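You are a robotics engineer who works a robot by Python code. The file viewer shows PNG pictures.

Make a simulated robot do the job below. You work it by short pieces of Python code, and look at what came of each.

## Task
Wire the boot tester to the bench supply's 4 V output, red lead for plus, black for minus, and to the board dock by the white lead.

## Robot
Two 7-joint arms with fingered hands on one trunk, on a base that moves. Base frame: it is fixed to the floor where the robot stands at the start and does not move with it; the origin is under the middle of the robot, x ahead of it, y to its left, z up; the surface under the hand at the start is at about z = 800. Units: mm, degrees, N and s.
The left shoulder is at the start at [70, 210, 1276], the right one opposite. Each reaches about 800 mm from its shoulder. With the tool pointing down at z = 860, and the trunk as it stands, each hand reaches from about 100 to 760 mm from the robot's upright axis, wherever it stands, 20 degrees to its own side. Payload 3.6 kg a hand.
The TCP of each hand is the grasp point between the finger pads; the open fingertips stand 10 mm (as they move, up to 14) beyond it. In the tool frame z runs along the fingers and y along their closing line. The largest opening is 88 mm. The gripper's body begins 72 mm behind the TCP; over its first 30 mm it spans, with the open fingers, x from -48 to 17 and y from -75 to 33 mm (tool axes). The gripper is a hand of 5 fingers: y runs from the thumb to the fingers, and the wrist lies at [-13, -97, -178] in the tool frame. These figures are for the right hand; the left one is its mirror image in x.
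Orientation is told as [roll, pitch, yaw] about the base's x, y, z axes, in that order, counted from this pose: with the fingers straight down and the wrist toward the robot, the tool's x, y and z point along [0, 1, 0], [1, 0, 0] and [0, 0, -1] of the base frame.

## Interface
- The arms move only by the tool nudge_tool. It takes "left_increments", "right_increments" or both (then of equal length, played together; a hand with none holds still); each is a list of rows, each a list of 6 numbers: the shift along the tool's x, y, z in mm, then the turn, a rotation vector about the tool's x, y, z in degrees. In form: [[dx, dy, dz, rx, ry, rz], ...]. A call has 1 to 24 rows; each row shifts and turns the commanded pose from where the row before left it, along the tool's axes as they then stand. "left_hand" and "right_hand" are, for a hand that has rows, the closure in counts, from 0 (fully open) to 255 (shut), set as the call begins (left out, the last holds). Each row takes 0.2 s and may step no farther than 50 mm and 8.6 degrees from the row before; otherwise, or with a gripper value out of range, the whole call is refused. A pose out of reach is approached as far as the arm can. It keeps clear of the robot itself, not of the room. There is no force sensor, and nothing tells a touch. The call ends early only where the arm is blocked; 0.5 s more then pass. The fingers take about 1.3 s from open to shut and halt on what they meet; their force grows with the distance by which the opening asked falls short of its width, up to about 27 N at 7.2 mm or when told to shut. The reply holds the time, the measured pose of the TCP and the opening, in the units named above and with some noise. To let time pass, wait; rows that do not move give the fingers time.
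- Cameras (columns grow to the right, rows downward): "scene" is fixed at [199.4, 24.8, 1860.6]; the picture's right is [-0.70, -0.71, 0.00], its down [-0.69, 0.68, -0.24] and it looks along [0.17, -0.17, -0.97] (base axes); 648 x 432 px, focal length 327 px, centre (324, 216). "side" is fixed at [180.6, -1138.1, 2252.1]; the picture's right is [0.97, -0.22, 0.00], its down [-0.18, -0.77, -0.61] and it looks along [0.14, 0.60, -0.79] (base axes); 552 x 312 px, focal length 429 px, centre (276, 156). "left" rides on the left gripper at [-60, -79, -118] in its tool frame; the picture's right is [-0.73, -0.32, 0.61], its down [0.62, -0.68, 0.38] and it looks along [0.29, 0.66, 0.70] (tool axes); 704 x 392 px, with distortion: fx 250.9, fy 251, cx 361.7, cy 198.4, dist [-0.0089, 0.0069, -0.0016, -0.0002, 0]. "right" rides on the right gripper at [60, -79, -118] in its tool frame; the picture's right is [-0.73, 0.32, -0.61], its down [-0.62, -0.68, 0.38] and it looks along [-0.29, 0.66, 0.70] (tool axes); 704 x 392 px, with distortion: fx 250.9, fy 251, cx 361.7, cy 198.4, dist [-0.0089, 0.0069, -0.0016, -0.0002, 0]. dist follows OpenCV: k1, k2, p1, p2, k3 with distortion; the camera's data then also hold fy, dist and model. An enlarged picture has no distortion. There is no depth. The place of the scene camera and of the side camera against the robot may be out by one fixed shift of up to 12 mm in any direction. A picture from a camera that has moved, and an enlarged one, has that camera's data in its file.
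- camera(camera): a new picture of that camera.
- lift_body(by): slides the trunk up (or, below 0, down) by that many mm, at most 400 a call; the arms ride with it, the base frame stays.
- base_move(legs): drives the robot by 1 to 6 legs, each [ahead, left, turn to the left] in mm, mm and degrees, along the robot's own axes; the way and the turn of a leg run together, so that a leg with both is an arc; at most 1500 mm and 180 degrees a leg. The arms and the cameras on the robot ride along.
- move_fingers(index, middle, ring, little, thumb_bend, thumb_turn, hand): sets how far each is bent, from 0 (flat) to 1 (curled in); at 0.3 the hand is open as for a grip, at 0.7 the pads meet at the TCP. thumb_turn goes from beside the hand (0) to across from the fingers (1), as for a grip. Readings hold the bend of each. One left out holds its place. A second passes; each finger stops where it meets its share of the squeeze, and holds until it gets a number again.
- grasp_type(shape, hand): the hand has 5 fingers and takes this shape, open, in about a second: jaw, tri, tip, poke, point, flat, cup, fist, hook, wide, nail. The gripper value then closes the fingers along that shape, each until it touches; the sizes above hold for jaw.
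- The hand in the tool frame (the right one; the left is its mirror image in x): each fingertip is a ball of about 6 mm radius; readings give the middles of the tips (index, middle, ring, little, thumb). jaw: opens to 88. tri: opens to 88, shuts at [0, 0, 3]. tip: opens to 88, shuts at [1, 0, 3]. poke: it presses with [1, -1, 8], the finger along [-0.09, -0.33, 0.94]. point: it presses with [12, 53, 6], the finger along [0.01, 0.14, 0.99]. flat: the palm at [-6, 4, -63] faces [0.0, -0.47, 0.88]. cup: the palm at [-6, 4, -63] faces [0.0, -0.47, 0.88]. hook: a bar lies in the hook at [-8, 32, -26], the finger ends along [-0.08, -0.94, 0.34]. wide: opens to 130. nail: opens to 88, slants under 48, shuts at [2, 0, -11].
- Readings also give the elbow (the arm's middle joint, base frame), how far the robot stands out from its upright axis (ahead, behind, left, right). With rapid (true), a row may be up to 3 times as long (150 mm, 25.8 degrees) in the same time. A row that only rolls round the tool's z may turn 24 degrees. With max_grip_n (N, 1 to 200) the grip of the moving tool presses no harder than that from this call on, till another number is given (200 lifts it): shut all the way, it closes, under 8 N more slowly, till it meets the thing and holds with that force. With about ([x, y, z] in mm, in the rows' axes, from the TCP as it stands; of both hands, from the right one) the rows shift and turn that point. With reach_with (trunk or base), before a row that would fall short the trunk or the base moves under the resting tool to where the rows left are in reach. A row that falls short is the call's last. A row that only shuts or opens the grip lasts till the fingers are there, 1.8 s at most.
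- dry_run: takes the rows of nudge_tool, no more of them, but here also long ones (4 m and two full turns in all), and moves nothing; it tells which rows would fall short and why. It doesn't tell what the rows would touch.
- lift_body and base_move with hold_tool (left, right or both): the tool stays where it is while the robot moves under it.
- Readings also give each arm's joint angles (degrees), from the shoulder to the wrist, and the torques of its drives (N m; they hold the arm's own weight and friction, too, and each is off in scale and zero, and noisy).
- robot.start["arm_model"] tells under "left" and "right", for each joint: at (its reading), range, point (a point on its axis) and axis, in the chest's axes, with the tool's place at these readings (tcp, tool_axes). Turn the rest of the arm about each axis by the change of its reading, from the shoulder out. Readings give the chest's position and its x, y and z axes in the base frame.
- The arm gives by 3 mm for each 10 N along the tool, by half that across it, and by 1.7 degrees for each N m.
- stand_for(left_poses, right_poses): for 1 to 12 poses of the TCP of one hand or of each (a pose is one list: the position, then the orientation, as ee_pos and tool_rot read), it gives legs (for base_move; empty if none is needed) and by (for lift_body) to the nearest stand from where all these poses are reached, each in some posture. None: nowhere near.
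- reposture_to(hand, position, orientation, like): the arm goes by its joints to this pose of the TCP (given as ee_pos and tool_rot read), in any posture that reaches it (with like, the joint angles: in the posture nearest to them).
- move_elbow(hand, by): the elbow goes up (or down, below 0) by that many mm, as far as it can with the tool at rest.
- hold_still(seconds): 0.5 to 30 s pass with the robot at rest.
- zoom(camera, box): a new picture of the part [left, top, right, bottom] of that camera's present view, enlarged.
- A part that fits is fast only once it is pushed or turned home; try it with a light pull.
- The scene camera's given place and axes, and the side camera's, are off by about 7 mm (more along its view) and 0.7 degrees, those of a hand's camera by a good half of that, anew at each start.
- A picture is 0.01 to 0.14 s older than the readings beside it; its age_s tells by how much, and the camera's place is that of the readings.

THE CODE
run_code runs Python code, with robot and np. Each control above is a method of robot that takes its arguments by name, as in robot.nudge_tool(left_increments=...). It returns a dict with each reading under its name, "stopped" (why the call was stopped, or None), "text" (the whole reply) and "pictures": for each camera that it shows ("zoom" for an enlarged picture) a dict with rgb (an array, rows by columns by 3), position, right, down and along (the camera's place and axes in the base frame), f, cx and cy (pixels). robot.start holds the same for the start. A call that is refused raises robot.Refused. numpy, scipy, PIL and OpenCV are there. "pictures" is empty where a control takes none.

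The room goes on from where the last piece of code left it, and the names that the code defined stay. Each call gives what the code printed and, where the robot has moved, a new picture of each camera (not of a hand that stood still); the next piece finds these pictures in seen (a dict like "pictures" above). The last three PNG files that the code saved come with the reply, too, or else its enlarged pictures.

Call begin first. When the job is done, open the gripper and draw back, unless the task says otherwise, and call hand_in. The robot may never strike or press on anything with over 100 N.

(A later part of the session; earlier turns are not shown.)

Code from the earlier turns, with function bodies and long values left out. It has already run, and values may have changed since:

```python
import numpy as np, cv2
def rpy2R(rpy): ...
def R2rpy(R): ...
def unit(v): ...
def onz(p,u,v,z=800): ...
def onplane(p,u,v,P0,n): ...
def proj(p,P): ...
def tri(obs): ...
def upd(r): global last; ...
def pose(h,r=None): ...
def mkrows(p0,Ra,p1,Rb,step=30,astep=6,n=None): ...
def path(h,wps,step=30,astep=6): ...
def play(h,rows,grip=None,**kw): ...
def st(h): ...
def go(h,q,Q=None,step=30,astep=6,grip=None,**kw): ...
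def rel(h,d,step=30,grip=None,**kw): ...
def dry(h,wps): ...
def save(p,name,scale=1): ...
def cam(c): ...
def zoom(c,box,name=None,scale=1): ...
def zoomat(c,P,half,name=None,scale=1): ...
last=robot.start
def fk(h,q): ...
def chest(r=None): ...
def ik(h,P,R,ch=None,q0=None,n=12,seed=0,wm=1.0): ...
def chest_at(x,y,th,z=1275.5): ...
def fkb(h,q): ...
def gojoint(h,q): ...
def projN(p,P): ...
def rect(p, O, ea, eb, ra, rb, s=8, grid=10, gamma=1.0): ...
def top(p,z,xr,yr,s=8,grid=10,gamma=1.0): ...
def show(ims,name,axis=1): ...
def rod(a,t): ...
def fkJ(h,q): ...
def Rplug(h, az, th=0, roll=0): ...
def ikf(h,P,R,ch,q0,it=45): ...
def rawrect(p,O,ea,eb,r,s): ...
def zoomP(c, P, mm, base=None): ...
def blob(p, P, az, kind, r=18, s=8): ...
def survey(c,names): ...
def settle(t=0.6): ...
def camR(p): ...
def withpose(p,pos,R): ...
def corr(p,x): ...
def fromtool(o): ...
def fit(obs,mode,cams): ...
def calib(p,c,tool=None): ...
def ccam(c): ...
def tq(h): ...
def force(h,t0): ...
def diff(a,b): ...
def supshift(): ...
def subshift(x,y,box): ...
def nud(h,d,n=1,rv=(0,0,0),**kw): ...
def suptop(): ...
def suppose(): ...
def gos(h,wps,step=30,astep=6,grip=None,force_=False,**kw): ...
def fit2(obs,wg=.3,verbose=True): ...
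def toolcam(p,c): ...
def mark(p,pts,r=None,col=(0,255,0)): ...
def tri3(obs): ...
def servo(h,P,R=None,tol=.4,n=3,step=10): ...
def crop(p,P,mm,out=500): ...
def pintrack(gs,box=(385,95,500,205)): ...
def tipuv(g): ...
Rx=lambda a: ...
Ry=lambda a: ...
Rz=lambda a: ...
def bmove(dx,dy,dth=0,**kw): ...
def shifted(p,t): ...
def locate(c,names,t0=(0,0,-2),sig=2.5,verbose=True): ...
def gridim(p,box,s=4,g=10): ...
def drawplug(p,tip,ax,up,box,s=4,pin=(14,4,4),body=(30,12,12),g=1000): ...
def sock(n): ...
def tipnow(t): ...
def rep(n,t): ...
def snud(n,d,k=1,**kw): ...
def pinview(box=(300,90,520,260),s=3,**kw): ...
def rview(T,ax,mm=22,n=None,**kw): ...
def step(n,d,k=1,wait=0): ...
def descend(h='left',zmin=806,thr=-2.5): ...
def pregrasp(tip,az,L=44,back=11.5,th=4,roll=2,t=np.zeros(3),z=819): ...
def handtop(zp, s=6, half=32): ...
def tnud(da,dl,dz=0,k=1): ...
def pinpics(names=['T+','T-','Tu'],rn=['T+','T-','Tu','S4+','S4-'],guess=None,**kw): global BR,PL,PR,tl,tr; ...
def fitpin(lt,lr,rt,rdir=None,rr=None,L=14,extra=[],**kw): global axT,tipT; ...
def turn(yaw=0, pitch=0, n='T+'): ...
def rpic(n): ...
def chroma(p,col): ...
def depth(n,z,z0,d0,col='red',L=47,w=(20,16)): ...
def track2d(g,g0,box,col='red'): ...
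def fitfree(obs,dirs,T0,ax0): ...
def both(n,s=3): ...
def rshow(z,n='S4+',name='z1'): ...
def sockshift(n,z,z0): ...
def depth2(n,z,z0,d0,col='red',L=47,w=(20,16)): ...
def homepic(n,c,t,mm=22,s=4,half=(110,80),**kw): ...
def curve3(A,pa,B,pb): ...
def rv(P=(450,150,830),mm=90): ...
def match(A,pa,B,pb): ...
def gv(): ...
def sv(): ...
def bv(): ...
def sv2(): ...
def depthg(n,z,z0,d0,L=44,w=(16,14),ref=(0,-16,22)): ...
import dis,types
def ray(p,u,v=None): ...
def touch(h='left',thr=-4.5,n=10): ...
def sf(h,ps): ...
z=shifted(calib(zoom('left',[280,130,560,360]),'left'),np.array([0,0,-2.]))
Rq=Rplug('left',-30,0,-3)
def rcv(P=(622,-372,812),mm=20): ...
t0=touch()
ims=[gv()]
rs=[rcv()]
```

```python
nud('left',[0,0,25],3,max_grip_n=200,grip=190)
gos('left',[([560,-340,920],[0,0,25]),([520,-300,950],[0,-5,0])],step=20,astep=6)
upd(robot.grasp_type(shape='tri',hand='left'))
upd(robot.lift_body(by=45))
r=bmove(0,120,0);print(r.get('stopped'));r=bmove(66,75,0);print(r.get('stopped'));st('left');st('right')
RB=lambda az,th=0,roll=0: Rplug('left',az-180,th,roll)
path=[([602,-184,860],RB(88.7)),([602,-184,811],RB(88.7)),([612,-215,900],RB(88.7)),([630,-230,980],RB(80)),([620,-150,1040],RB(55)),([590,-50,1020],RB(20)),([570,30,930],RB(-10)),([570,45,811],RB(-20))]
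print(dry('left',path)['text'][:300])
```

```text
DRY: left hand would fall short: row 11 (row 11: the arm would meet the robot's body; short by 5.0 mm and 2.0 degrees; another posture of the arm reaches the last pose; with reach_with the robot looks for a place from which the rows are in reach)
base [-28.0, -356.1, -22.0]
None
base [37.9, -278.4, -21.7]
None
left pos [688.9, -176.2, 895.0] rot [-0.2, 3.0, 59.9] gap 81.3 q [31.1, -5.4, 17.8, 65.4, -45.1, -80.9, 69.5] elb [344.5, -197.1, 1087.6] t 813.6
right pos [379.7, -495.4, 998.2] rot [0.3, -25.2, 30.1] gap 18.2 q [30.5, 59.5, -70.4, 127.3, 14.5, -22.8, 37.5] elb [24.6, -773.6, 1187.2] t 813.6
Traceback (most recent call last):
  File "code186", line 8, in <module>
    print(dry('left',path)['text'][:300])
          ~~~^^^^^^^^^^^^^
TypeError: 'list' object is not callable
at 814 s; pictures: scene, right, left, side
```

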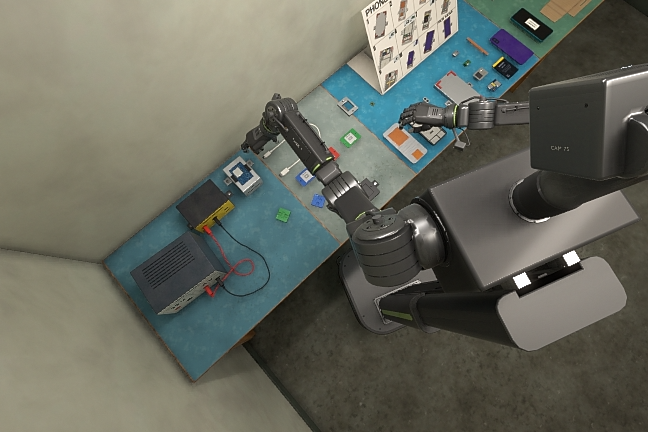

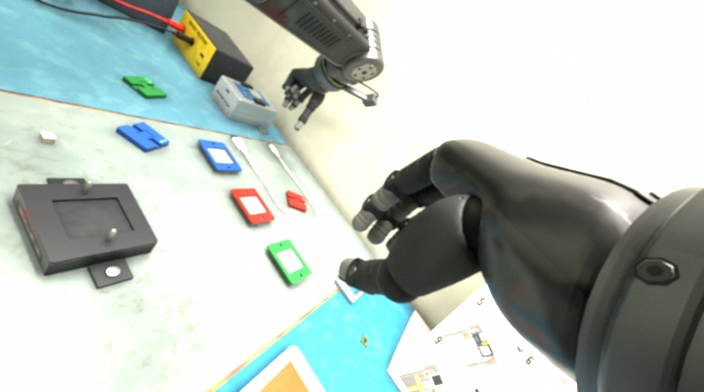

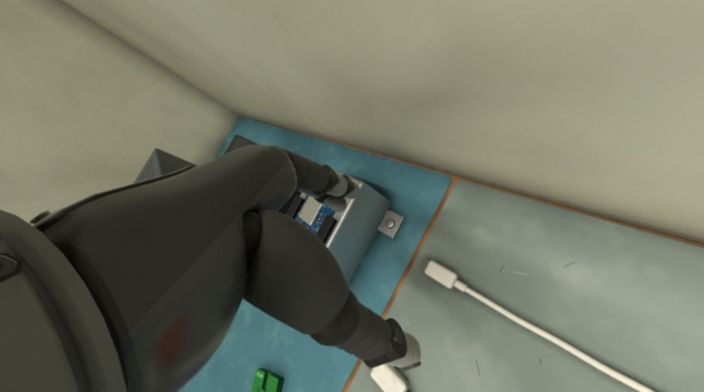

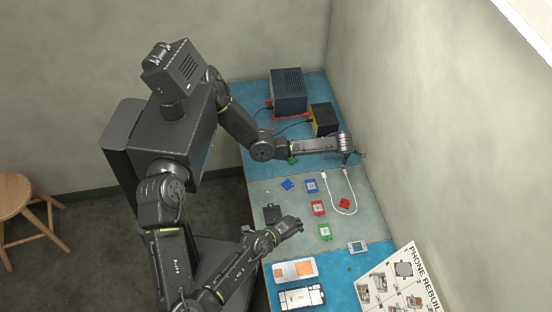

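```python
wp=path
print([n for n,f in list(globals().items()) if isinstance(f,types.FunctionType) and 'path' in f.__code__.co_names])
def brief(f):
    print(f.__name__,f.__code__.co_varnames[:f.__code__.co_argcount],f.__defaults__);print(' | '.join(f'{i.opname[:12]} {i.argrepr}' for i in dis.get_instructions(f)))
brief(dry);brief(gos);brief(mkrows);brief(play);brief(nud)
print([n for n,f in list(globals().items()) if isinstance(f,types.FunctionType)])
```

```text
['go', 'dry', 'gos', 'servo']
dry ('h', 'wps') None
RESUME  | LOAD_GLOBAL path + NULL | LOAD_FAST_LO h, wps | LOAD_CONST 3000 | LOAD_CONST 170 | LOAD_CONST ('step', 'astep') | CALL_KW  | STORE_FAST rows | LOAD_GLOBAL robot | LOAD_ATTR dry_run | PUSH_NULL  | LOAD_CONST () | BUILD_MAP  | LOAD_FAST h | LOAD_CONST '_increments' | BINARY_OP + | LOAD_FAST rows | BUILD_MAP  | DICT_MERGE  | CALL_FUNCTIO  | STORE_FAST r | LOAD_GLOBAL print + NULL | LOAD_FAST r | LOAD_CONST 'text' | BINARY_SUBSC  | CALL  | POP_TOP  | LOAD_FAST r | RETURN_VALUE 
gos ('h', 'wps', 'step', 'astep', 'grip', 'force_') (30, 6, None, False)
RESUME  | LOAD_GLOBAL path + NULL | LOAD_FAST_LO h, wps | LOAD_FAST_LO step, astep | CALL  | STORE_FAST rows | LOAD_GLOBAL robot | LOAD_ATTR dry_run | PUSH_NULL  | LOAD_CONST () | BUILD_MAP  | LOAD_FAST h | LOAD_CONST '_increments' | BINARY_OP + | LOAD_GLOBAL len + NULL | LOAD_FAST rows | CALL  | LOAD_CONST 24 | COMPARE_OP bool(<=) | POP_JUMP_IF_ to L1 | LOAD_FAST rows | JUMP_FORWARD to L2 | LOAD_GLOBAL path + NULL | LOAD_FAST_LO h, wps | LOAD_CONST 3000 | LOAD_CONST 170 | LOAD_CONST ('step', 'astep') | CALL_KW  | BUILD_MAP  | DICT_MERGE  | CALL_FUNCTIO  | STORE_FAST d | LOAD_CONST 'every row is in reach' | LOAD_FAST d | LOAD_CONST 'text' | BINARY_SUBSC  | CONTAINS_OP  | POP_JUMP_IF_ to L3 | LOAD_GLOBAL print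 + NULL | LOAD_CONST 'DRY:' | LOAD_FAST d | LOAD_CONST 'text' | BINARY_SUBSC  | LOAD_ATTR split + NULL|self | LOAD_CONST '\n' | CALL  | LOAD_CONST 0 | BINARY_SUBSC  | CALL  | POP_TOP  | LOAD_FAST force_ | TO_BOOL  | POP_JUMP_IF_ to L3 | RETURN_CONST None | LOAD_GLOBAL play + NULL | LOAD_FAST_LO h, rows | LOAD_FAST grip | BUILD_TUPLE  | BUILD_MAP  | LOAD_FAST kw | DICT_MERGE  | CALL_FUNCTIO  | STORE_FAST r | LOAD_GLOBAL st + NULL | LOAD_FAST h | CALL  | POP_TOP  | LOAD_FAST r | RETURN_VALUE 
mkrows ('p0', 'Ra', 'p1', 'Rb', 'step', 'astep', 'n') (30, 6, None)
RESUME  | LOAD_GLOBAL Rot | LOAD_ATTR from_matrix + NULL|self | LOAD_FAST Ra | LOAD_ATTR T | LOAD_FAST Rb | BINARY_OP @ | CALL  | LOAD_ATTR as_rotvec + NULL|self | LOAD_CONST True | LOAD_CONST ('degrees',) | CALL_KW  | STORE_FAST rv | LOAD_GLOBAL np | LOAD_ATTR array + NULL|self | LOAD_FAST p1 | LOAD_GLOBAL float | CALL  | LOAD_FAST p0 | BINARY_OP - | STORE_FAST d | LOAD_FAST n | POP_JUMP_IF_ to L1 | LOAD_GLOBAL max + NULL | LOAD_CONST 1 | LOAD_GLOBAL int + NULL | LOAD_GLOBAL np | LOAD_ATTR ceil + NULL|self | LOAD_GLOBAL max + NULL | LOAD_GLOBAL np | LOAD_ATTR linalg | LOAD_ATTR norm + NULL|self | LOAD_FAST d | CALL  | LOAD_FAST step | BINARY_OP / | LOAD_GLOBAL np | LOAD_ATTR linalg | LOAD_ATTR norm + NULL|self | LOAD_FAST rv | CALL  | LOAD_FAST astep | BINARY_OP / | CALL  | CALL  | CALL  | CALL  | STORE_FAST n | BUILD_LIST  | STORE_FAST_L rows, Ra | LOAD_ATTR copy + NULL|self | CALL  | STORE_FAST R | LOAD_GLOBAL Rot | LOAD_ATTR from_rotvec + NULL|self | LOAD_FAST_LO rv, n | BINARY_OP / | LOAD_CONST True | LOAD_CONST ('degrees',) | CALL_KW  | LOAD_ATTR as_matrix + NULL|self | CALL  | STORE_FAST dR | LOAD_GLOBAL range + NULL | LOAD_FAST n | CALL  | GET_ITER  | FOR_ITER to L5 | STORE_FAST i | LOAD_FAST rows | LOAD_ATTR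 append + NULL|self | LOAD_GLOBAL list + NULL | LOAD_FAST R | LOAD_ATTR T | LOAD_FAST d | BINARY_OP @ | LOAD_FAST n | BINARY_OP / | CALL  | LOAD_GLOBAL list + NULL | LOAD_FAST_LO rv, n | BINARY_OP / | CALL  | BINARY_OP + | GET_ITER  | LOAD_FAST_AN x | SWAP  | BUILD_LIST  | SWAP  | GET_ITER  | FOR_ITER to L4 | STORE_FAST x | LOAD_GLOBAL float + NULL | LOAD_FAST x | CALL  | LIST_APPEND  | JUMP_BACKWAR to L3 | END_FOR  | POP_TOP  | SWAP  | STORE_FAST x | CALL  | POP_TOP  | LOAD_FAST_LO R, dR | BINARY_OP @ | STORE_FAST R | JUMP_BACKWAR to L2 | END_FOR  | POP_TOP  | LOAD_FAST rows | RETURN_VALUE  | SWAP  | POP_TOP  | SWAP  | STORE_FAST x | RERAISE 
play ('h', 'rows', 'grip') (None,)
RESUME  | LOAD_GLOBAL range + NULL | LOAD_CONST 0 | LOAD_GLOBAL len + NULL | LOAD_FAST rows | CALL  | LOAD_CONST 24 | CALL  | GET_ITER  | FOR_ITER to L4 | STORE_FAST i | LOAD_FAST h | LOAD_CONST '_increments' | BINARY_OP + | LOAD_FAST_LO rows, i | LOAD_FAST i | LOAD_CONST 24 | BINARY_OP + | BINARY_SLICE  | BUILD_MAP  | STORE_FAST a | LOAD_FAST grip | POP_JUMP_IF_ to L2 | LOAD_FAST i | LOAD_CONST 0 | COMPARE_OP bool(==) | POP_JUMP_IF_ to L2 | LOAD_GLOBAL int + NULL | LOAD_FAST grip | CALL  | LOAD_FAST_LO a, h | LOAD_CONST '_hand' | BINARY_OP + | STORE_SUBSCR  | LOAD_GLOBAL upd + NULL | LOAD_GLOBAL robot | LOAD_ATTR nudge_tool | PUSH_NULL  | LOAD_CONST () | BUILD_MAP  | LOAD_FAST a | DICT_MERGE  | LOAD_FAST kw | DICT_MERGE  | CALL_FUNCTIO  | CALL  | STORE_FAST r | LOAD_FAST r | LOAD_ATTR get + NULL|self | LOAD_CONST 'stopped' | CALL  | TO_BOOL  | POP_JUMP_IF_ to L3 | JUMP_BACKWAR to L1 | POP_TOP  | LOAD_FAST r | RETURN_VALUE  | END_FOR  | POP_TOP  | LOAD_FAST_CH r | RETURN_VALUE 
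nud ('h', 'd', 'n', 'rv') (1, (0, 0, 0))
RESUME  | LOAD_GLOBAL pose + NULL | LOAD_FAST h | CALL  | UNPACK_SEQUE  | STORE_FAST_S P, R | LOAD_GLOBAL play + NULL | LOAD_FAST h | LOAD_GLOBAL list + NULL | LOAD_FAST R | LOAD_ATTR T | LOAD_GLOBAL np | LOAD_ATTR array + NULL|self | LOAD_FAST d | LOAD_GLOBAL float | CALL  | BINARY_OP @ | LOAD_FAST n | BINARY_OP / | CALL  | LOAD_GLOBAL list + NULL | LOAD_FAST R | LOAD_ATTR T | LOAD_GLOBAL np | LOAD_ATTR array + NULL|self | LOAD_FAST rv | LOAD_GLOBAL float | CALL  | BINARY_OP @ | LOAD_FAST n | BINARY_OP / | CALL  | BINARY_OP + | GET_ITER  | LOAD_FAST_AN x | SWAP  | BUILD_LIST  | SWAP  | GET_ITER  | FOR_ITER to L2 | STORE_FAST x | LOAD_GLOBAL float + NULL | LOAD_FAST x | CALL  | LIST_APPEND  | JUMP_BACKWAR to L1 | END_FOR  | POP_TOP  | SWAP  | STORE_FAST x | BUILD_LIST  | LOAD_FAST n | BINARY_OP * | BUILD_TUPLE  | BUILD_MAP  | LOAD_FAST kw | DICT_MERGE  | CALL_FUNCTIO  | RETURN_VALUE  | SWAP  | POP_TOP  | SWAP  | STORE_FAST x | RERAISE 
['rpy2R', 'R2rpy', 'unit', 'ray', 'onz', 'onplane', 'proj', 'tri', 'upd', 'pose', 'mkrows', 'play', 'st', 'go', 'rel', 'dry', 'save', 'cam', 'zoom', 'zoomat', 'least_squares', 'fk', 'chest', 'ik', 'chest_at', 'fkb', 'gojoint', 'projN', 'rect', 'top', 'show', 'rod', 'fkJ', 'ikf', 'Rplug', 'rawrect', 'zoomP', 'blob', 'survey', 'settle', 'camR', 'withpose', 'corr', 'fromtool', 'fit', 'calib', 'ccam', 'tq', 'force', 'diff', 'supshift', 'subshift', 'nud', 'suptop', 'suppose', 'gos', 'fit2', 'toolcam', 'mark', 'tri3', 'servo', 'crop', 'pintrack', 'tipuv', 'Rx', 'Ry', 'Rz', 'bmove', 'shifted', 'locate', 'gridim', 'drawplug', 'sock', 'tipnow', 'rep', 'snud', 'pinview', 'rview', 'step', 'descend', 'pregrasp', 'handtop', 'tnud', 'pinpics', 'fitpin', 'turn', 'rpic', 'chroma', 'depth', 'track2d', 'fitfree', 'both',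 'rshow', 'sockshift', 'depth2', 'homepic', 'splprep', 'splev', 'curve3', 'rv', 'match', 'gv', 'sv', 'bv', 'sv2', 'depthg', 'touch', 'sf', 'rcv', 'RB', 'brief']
at 814 s; pictures: none, as the robot has not moved
```

```python
def path(h,wps,step=30,astep=6):
    P,R=pose(h);rows=[]
    for P1,R1 in wps:
        R1=np.array(R1,float);R1=rpy2R(R1) if R1.shape==(3,) else R1;P1=np.array(P1,float)
        rows+=mkrows(P,R,P1,R1,step,astep);P,R=P1,R1
    return rows
_gos=gos
def gos(*a,**k):
    r=_gos(*a,**k)
    if r is None: raise RuntimeError('not reachable; nothing moved')
    if r.get('stopped'): raise RuntimeError('stopped: '+str(r['stopped']))
    return r
_=dry('left',[([660,-165,910],[0,0,30]),([602,-184,880],RB(88.7))]+wp)
```

```text
left hand would fall short: row 10 (row 10: joint 6 at its end (1 is at the shoulder); short by 4.0 mm and 0.0 degrees; the last pose is in reach with the trunk moved by -100.0 mm; with reach_with the robot looks for a place from which the rows are in reach)
left fingertips at the last pose, as now bent (base frame): [[547.0, 1.0, 808.0], [560.0, -4.0, 807.0], [592.0, 44.0, 856.0], [602.0, 41.0, 862.0], [588.0, 92.0, 809.0]]
at 816 s; pictures: scene, side
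```

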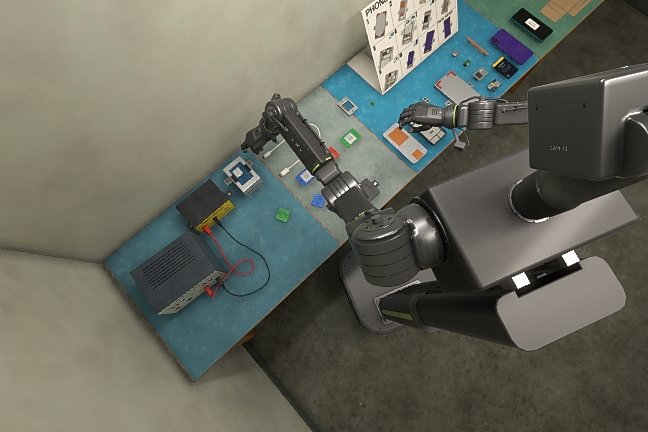

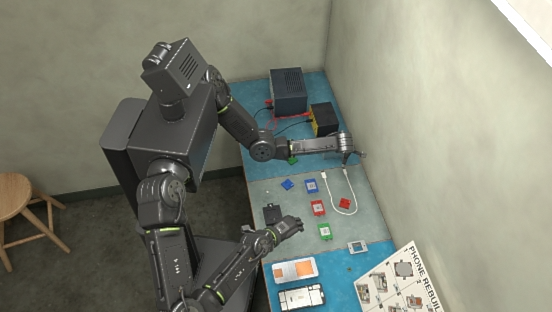

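```python
gos('left',[([660,-165,915],[0,0,30]),([590,-200,900],RB(88.7))],step=15,astep=5,grip=160)
gos('right',[([380,-500,960],[0,-30,45])],step=25,astep=5)
r=bmove(-25,75,12,hold_tool='left');print(r.get('stopped'));st('left');st('right')
wp=[([602,-184,860],RB(88.7)),([602,-184,811],RB(88.7)),([612,-215,900],RB(88.7)),([630,-230,980],RB(80)),([620,-150,1040],RB(55)),([590,-50,1020],RB(20)),([560,20,930],RB(-10)),([550,25,811],RB(-20))]
_=dry('left',wp)
```

```text
left pos [588.6, -198.6, 901.3] rot [0.0, -0.4, -1.2] gap 32.9 q [-0.6, 13.0, -2.0, 105.7, -3.0, -70.4, 27.0] elb [232.1, -56.8, 1033.6] t 820.9
right pos [382.5, -499.0, 959.6] rot [-0.2, -30.1, 45.0] gap 18.2 q [50.3, 58.5, -96.1, 112.2, 23.8, 4.5, 27.2] elb [64.6, -782.5, 1212.3] t 822.2
base [13.3, -203.8, -9.6]
None
left pos [590.7, -199.1, 900.9] rot [0.2, 0.0, -0.9] gap 32.9 q [18.0, -1.8, -18.3, 83.4, -13.5, -68.0, 29.1] elb [233.9, -46.7, 1053.6] t 826.5
right pos [393.5, -346.2, 958.5] rot [-0.2, -30.1, 57.2] gap 18.2 q [50.0, 58.4, -96.0, 112.2, 23.8, 4.4, 27.1] elb [141.3, -688.9, 1212.5] t 826.5
every row is in reach
left fingertips at the last pose, as now bent (base frame): [[536.0, 8.0, 807.0], [549.0, 2.0, 807.0], [572.0, 25.0, 856.0], [582.0, 22.0, 862.0], [558.0, 48.0, 808.0]]
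at 826 s; pictures: scene, right, left, side
```

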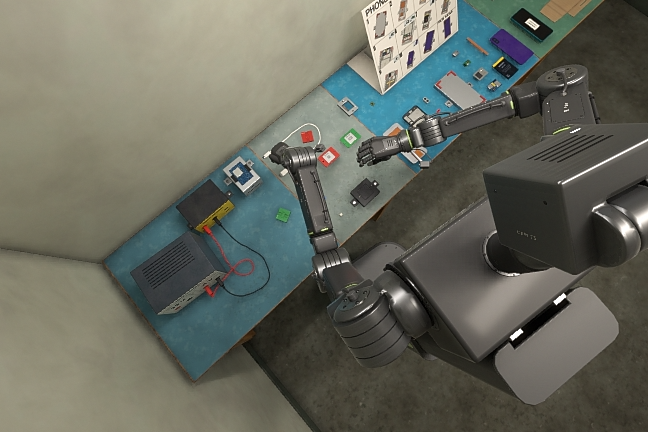

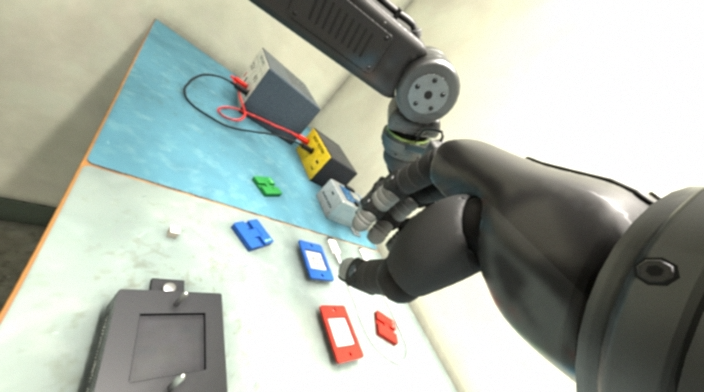

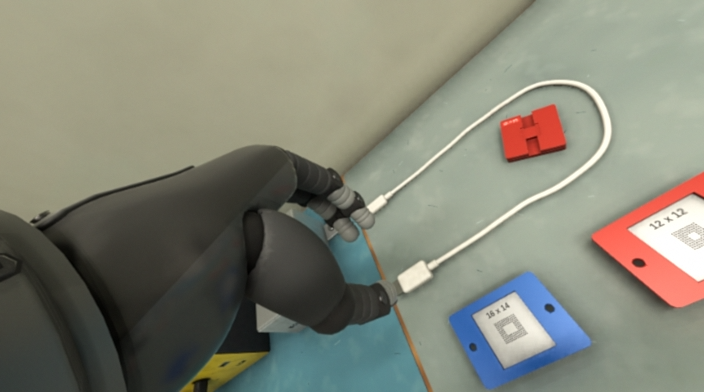

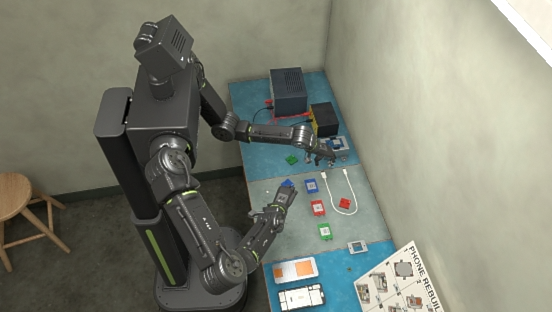

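```python
gos('right',[([420,-470,950],[0,-27,37])],step=25,astep=5)
gos('left',[([600,-170,845],RB(88.7))],step=15,astep=5,grip=165);settle(.6)
z=shifted(calib(zoom('left',[300,200,480,340]),'left'),np.array([0,0,-2.]))
show([top(z,804,[575,630],[-220,-150],9,5,1.6)],'z0')
```

```text
right pos [420.1, -472.0, 951.9] rot [0.0, -27.0, 37.1] gap 18.2 q [29.1, 68.4, -70.6, 109.0, 29.2, 2.1, 25.6] elb [76.8, -710.2, 1215.6] t 828.9
left pos [599.4, -167.6, 842.7] rot [0.2, 0.0, -1.0] gap 31.6 q [23.0, 12.2, -34.5, 73.5, -2.8, -58.3, 44.6] elb [264.2, 16.4, 1064.9] t 831.1
at 832 s; pictures: scene, right, left, side, z0.png
```

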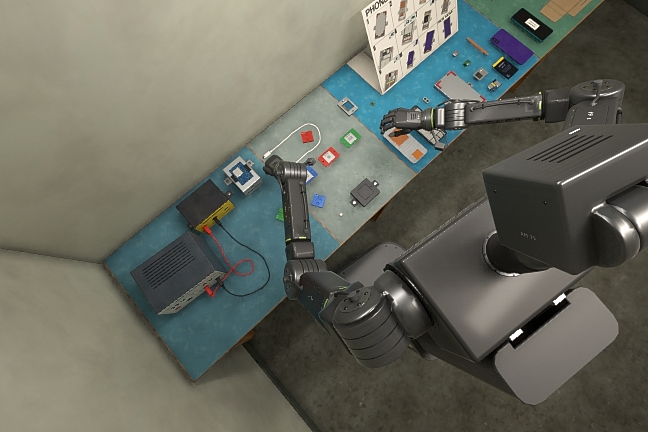

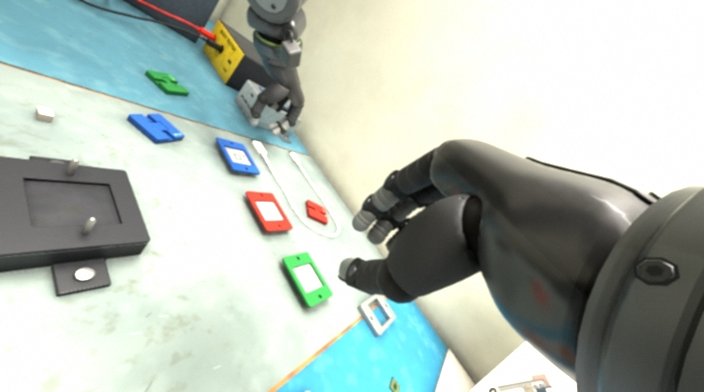

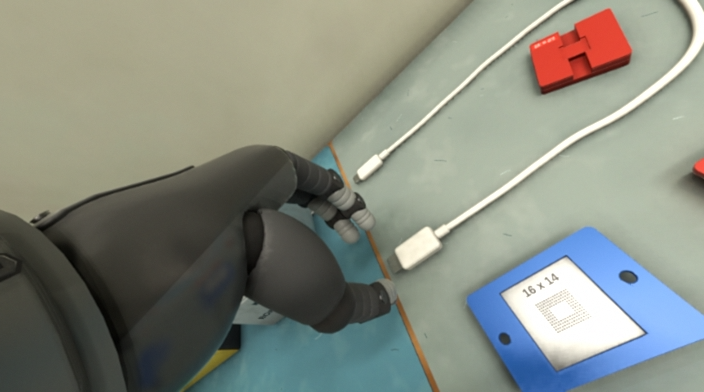

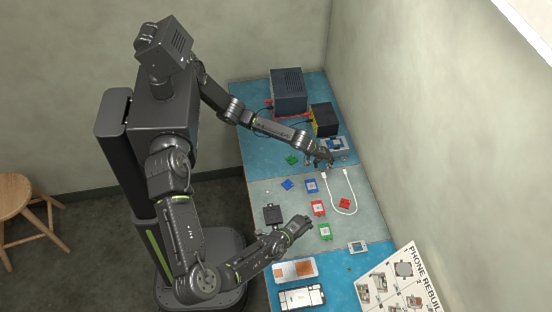

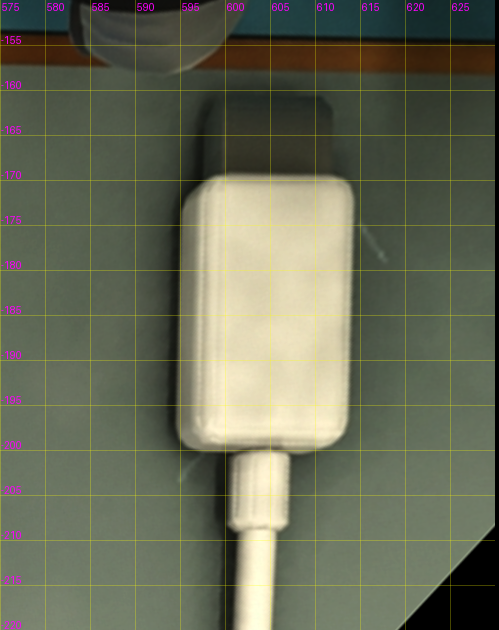

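```python
gos('left',[([604.4,-186,828],RB(88.7)),([604.4,-186,817],RB(88.7))],step=8,astep=3);settle(.5)
t0=touch();nud('left',[0,0,1.2]);settle(.5);print(force('left',t0));ims=[handtop(6.2)]
for g in (192,208,222):
    nud('left',[0,0,0],3,grip=g);print(g,last['left_ee_pos'],last['left_finger_gap'],np.array(last['left_fingertips'])[[0,1,4]].ravel(),force('left',t0))
ims.append(handtop(6.2))
nud('left',[0,0,12],4);settle(.6);ims.append(handtop(6.2))
show(ims,'z0');show([zoomP('right',np.array([604,-186,820.]),25)['rgb']],'z1')
```

```text
left pos [603.9, -187.5, 819.1] rot [-0.2, -0.4, -1.5] gap 31.6 q [25.2, 8.1, -35.5, 64.0, -5.5, -52.4, 46.3] elb [269.8, -5.7, 1067.1] t 833.2
contact [604.9, -188.2, 810.4] [  1.24  -0.74 -10.07]
[ 2.73 -0.79 -6.72]
192 [604.0, -187.3, 809.8] 21.3 [ -6.9  15.4   3.7   6.9  16.3   3.6  -1.1 -13.4   1.7] [-5.02  0.79 -1.19]
208 [604.3, -187.7, 810.1] 17.7 [ -7.6  13.8   3.3   7.   14.3   2.9  -0.6 -10.8   1.4] [-2.59  0.38 -4.33]
222 [604.4, -187.4, 810.1] 15.3 [ -7.6  13.8   3.3   7.1  13.9   3.3  -0.6 -10.8   1.4] [-3.47  0.44 -3.85]
at 853 s; pictures: scene, left, side, z0.png, z1.png
```

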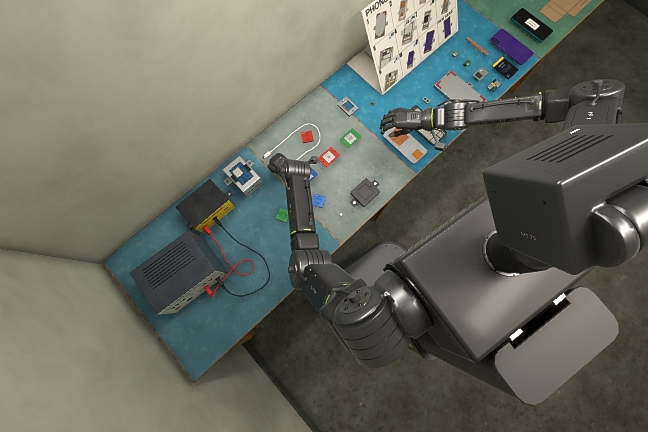

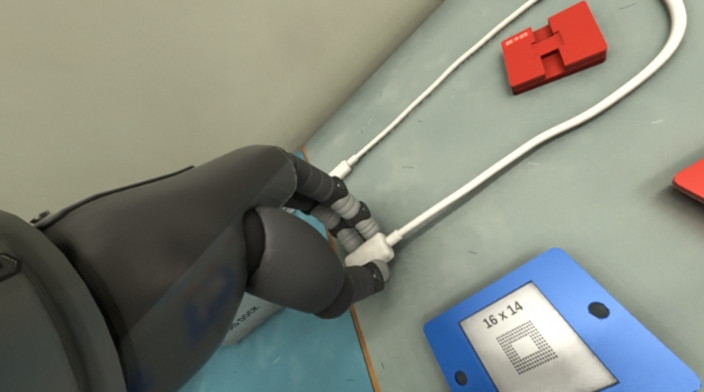

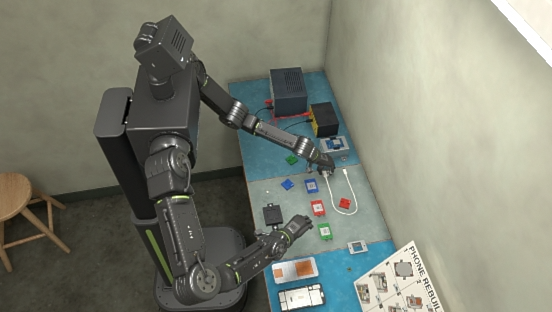

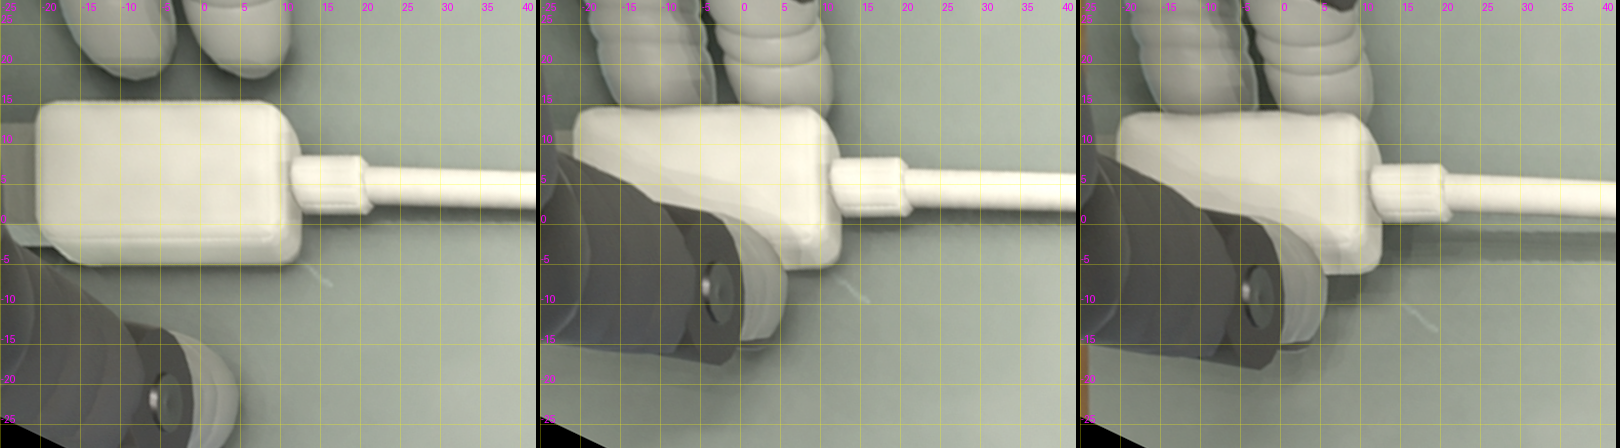

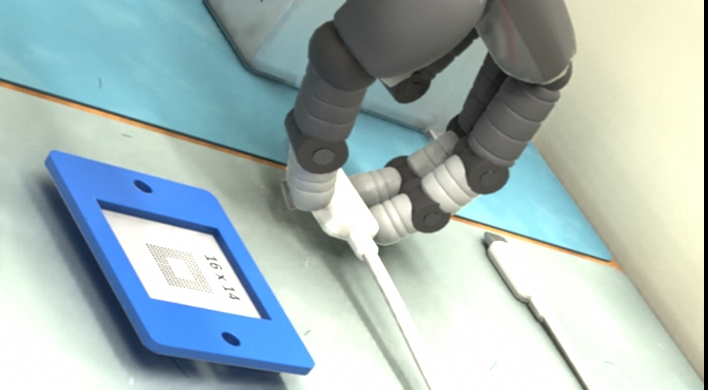

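```python
def wv(P=(645,-290,850),mm=130): return zoomP('right',np.array(P,float),mm)['rgb']
def lv(): return cam('left')['rgb'][:390]
ims=[]
for P in ([608,-194,865],[618,-210,920]):
    gos('left',[(P,RB(88.7))],step=8,astep=3);ims.append(np.hstack([wv(),lv()]))
show(ims,'z0',0)
```

```text
left pos [607.1, -192.5, 865.6] rot [-0.4, 0.2, -1.5] gap 14.1 q [25.6, 9.1, -34.1, 73.2, -2.9, -61.4, 43.3] elb [277.1, -1.4, 1068.4] t 854.4
left pos [618.2, -210.8, 919.5] rot [0.0, -0.2, -1.5] gap 15.1 q [29.7, 8.1, -34.5, 78.1, -1.5, -70.2, 42.3] elb [295.4, -6.0, 1080.4] t 856.6
at 857 s; pictures: scene, left, side, z0.png
```

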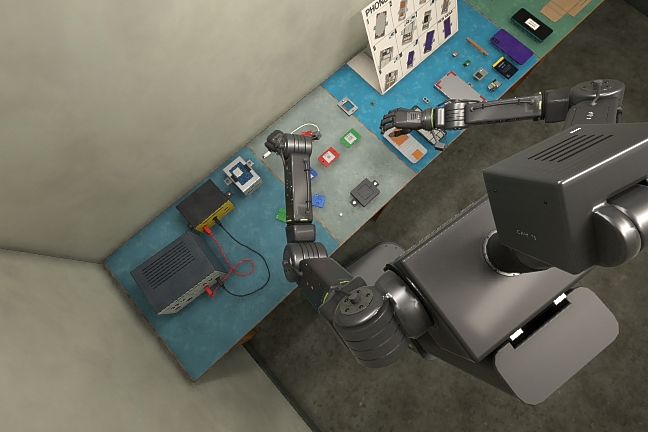

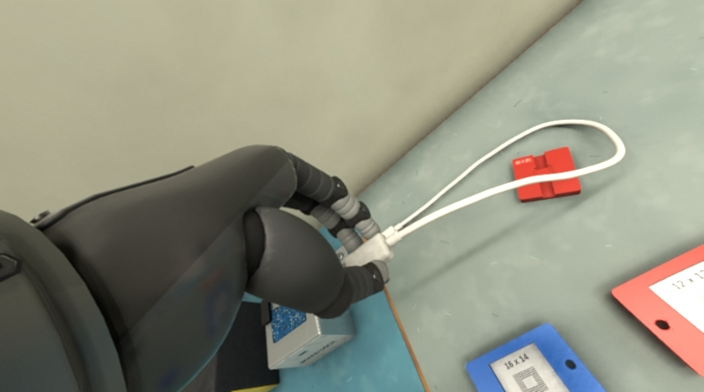

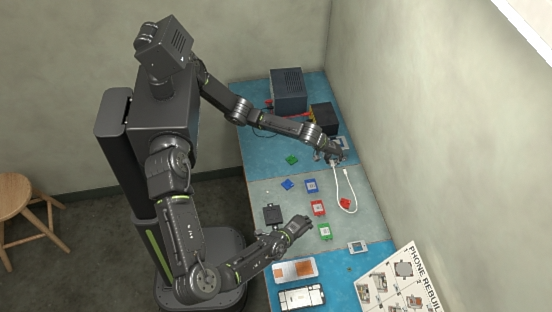

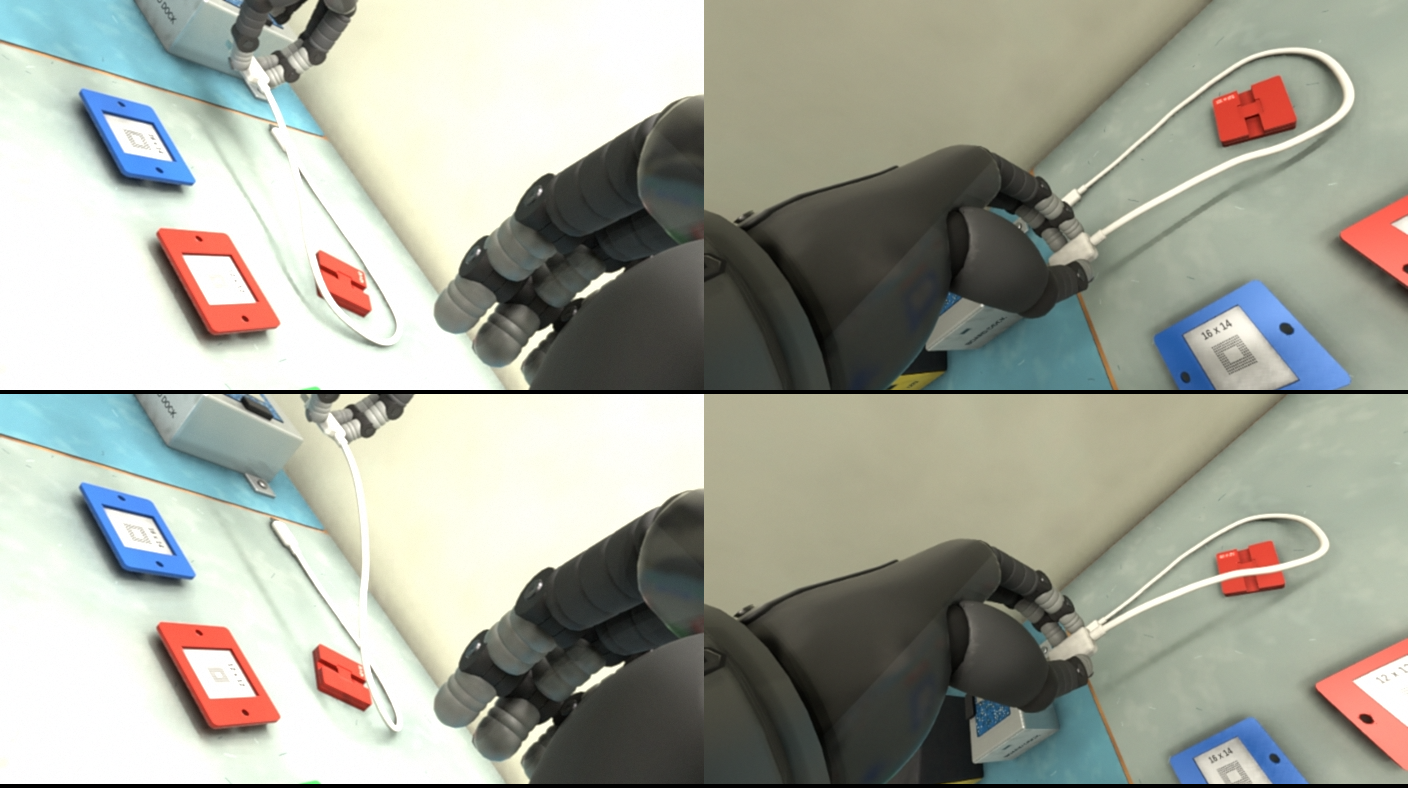

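```python
ims=[]
for P,th in (([640,-215,975],-8),([655,-205,1030],-18)):
    gos('left',[(P,RB(88.7,th))],step=8,astep=3);ims.append(np.hstack([wv((660,-300,840),110),lv()]))
show(ims,'z0',0)
```

```text
left pos [639.6, -215.5, 974.8] rot [8.3, 0.3, -1.1] gap 13.5 q [38.3, 5.0, -36.2, 75.3, -4.1, -81.1, 38.6] elb [323.0, -35.2, 1104.6] t 859.0
left pos [655.9, -205.6, 1029.7] rot [18.0, -0.3, -1.1] gap 13.1 q [93.1, 13.2, -120.1, 74.1, 57.2, -68.3, 78.9] elb [426.5, -14.3, 1331.9] t 862.7
at 863 s; pictures: scene, left, side, z0.png
```

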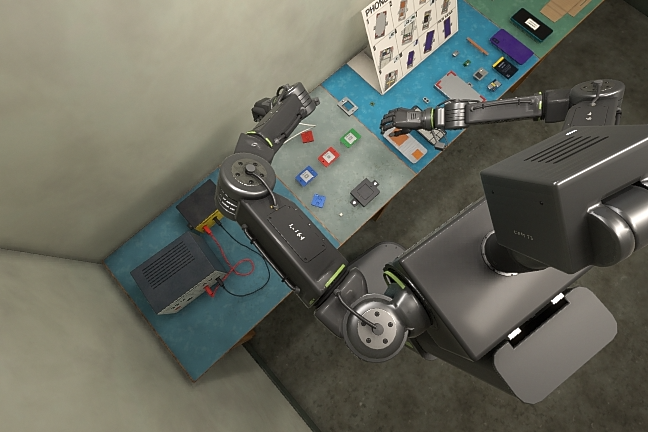

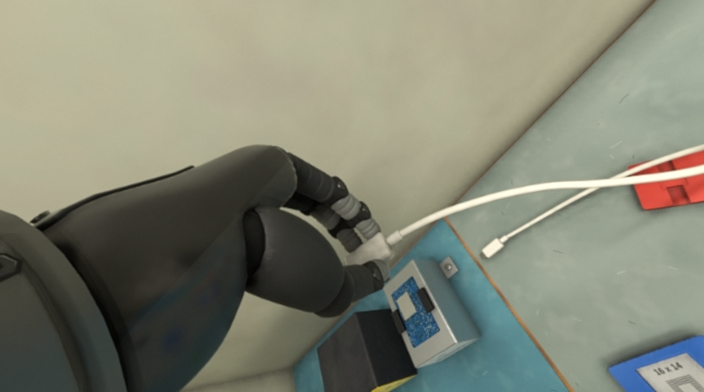

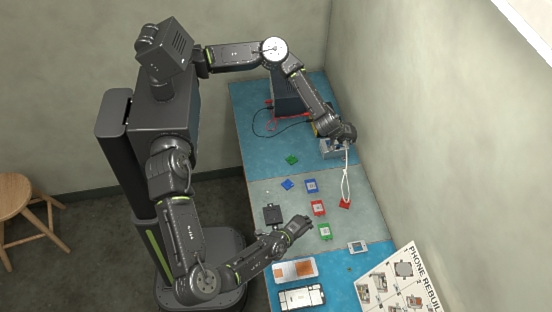

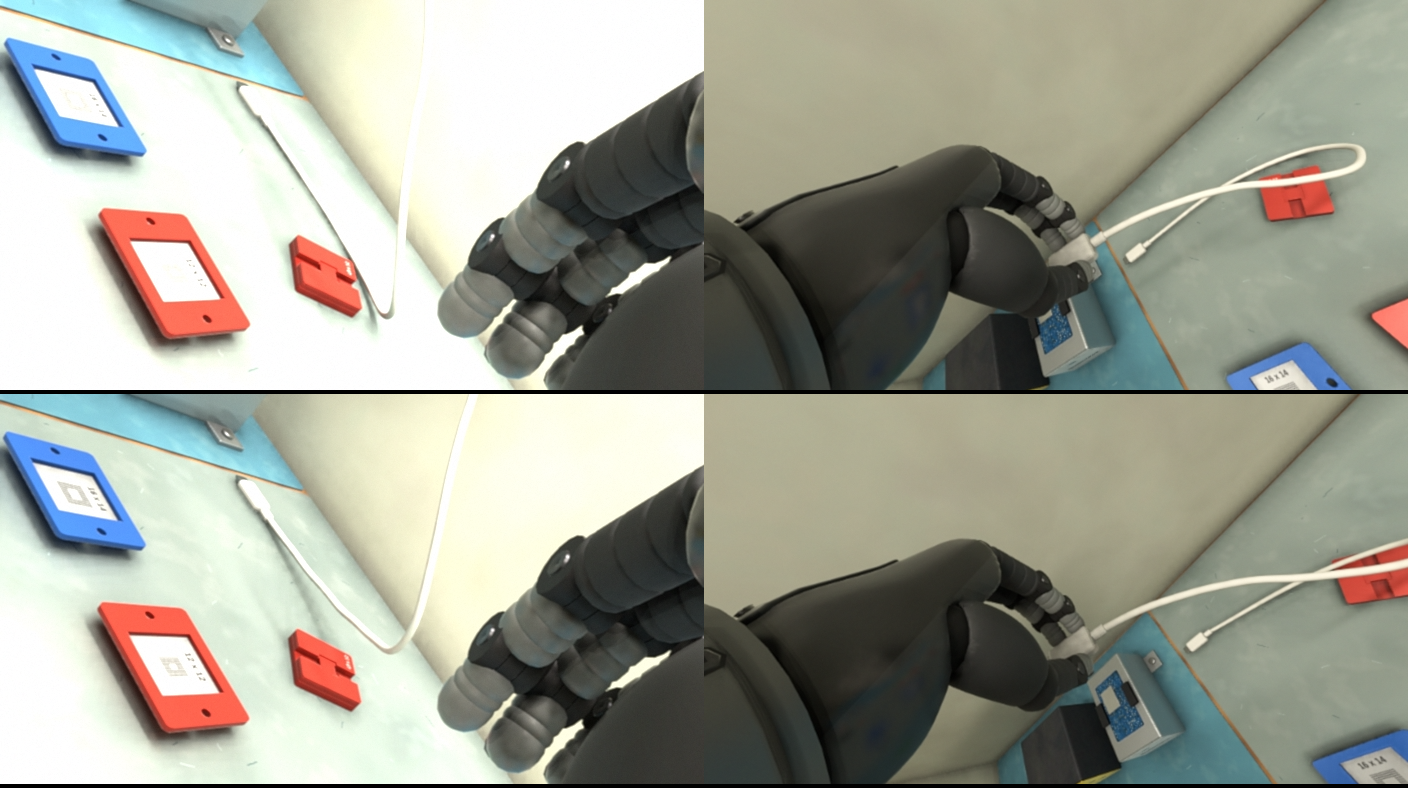

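```python
ims=[]
for by in (30,32):
    upd(robot.lift_body(by=by));settle(.6);ims.append(np.hstack([wv((670,-260,860),130),lv()]))
st('left');show(ims,'z0',0)
```

```text
left pos [656.6, -205.0, 1091.6] rot [18.0, -0.2, -1.2] gap 14.4 q [93.3, 13.3, -120.0, 74.4, 57.3, -68.5, 78.9] elb [425.4, -14.8, 1394.8] t 866.6
at 867 s; pictures: scene, right, left, side, z0.png
```

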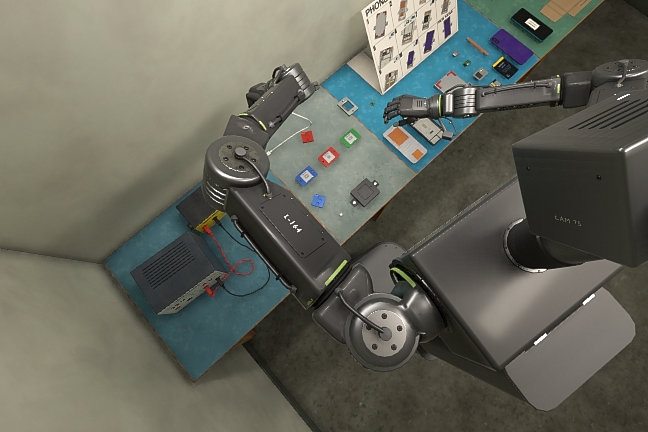

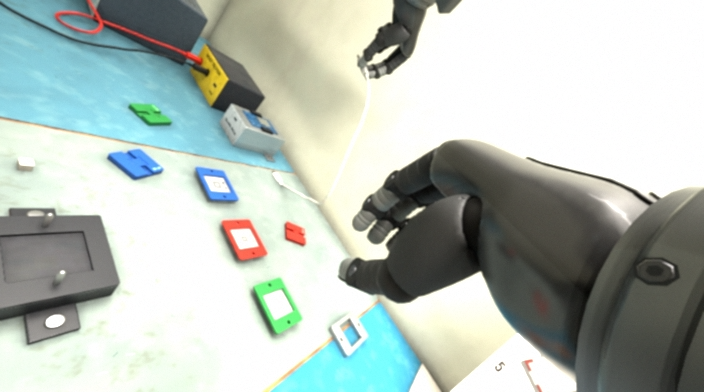

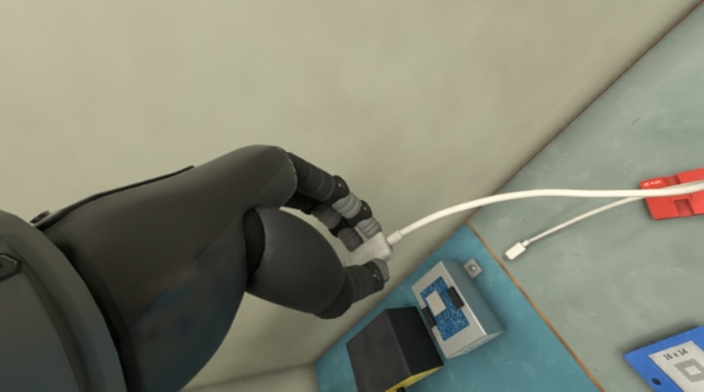

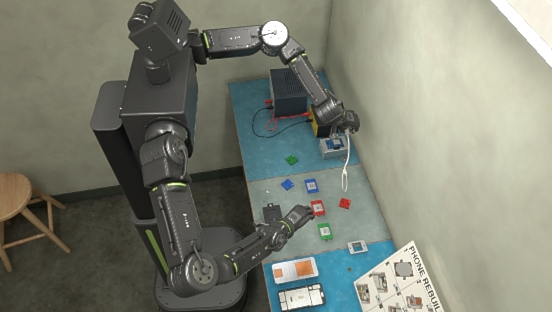

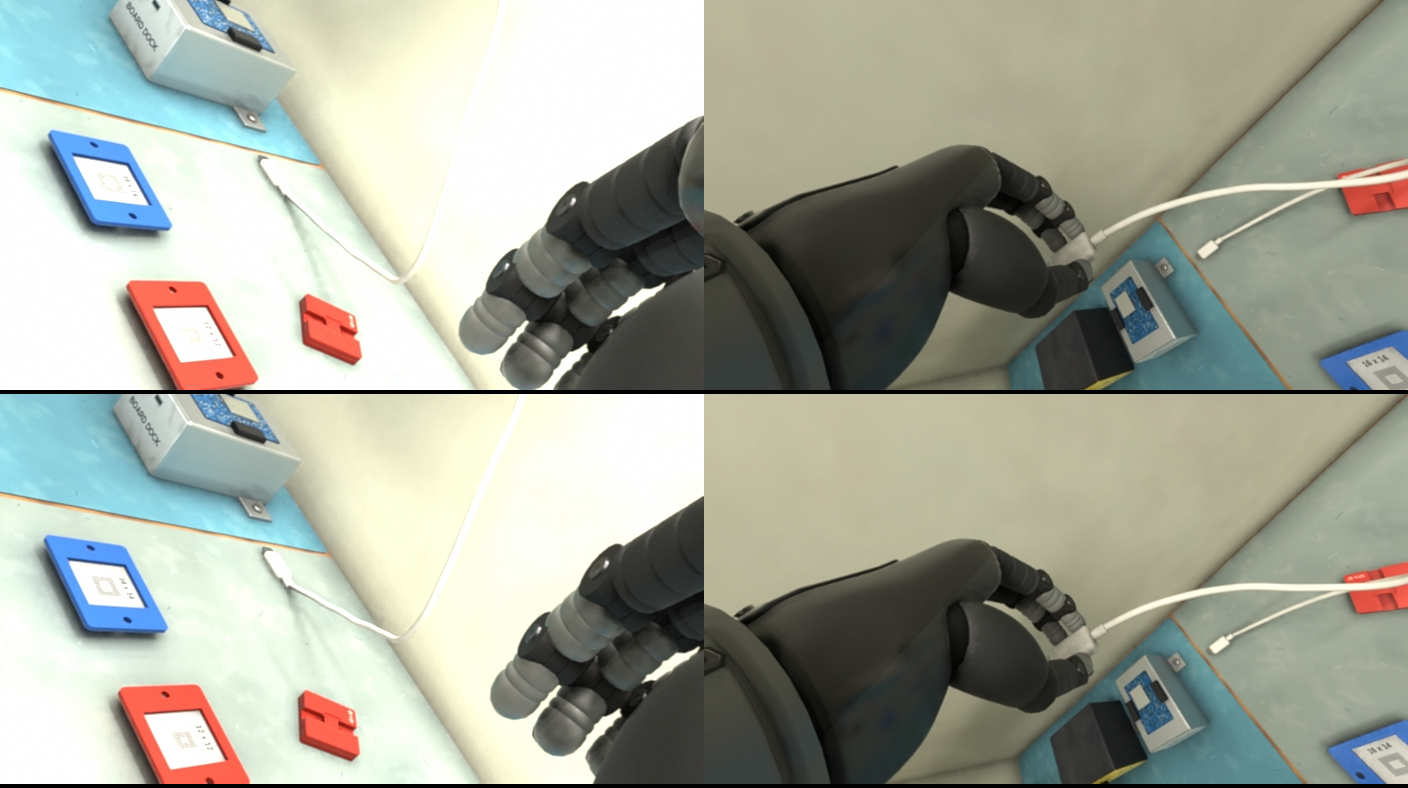

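```python
wp=[([640,-170,1100],RB(60,-18)),([600,-130,1105],RB(25,-18)),([540,-100,1105],RB(-5,-18))]
_=dry('left',wp+[([520,-30,1050],RB(-20,-15)),([540,10,930],RB(-20,-5)),([550,25,811],RB(-20))])
gos('right',[([420,-440,960],[0,-27,42])],step=25,astep=5)
ims=[]
for w in wp[:2]:
    gos('left',[w],step=8,astep=3);ims.append(np.hstack([wv((640,-190,860),130),cv2.resize(zoom('side',[270,100,390,220])['rgb'],(690,390))]))
show(ims,'z0',0)
```

```text
left hand would fall short: row 6 (row 6: the arm is stretched; short by 43.0 mm and 2.0 degrees; the last pose is in reach with the trunk moved by -150.0 mm; with reach_with the robot looks for a place from which the rows are in reach)
left fingertips at the last pose, as now bent (base frame): [[537.0, 14.0, 807.0], [551.0, 9.0, 807.0], [570.0, 20.0, 866.0], [579.0, 18.0, 870.0], [552.0, 35.0, 810.0]]
right pos [421.2, -439.0, 959.5] rot [-0.2, -27.1, 41.9] gap 18.2 q [31.5, 60.6, -77.8, 100.7, 26.9, 6.6, 23.0] elb [102.8, -690.7, 1241.7] t 868.2
left pos [638.0, -168.9, 1100.2] rot [17.9, 0.2, -29.7] gap 12.8 q [98.6, 29.1, -123.6, 92.9, 48.6, -50.0, 62.2] elb [413.5, 69.2, 1411.4] t 870.8
left pos [603.3, -128.5, 1103.7] rot [17.9, -0.1, -65.1] gap 12.9 q [100.8, 46.2, -125.9, 102.3, 59.9, -25.4, 16.5] elb [377.1, 157.4, 1417.1] t 873.9
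at 874 s; pictures: scene, right, left, side, z0.png
```

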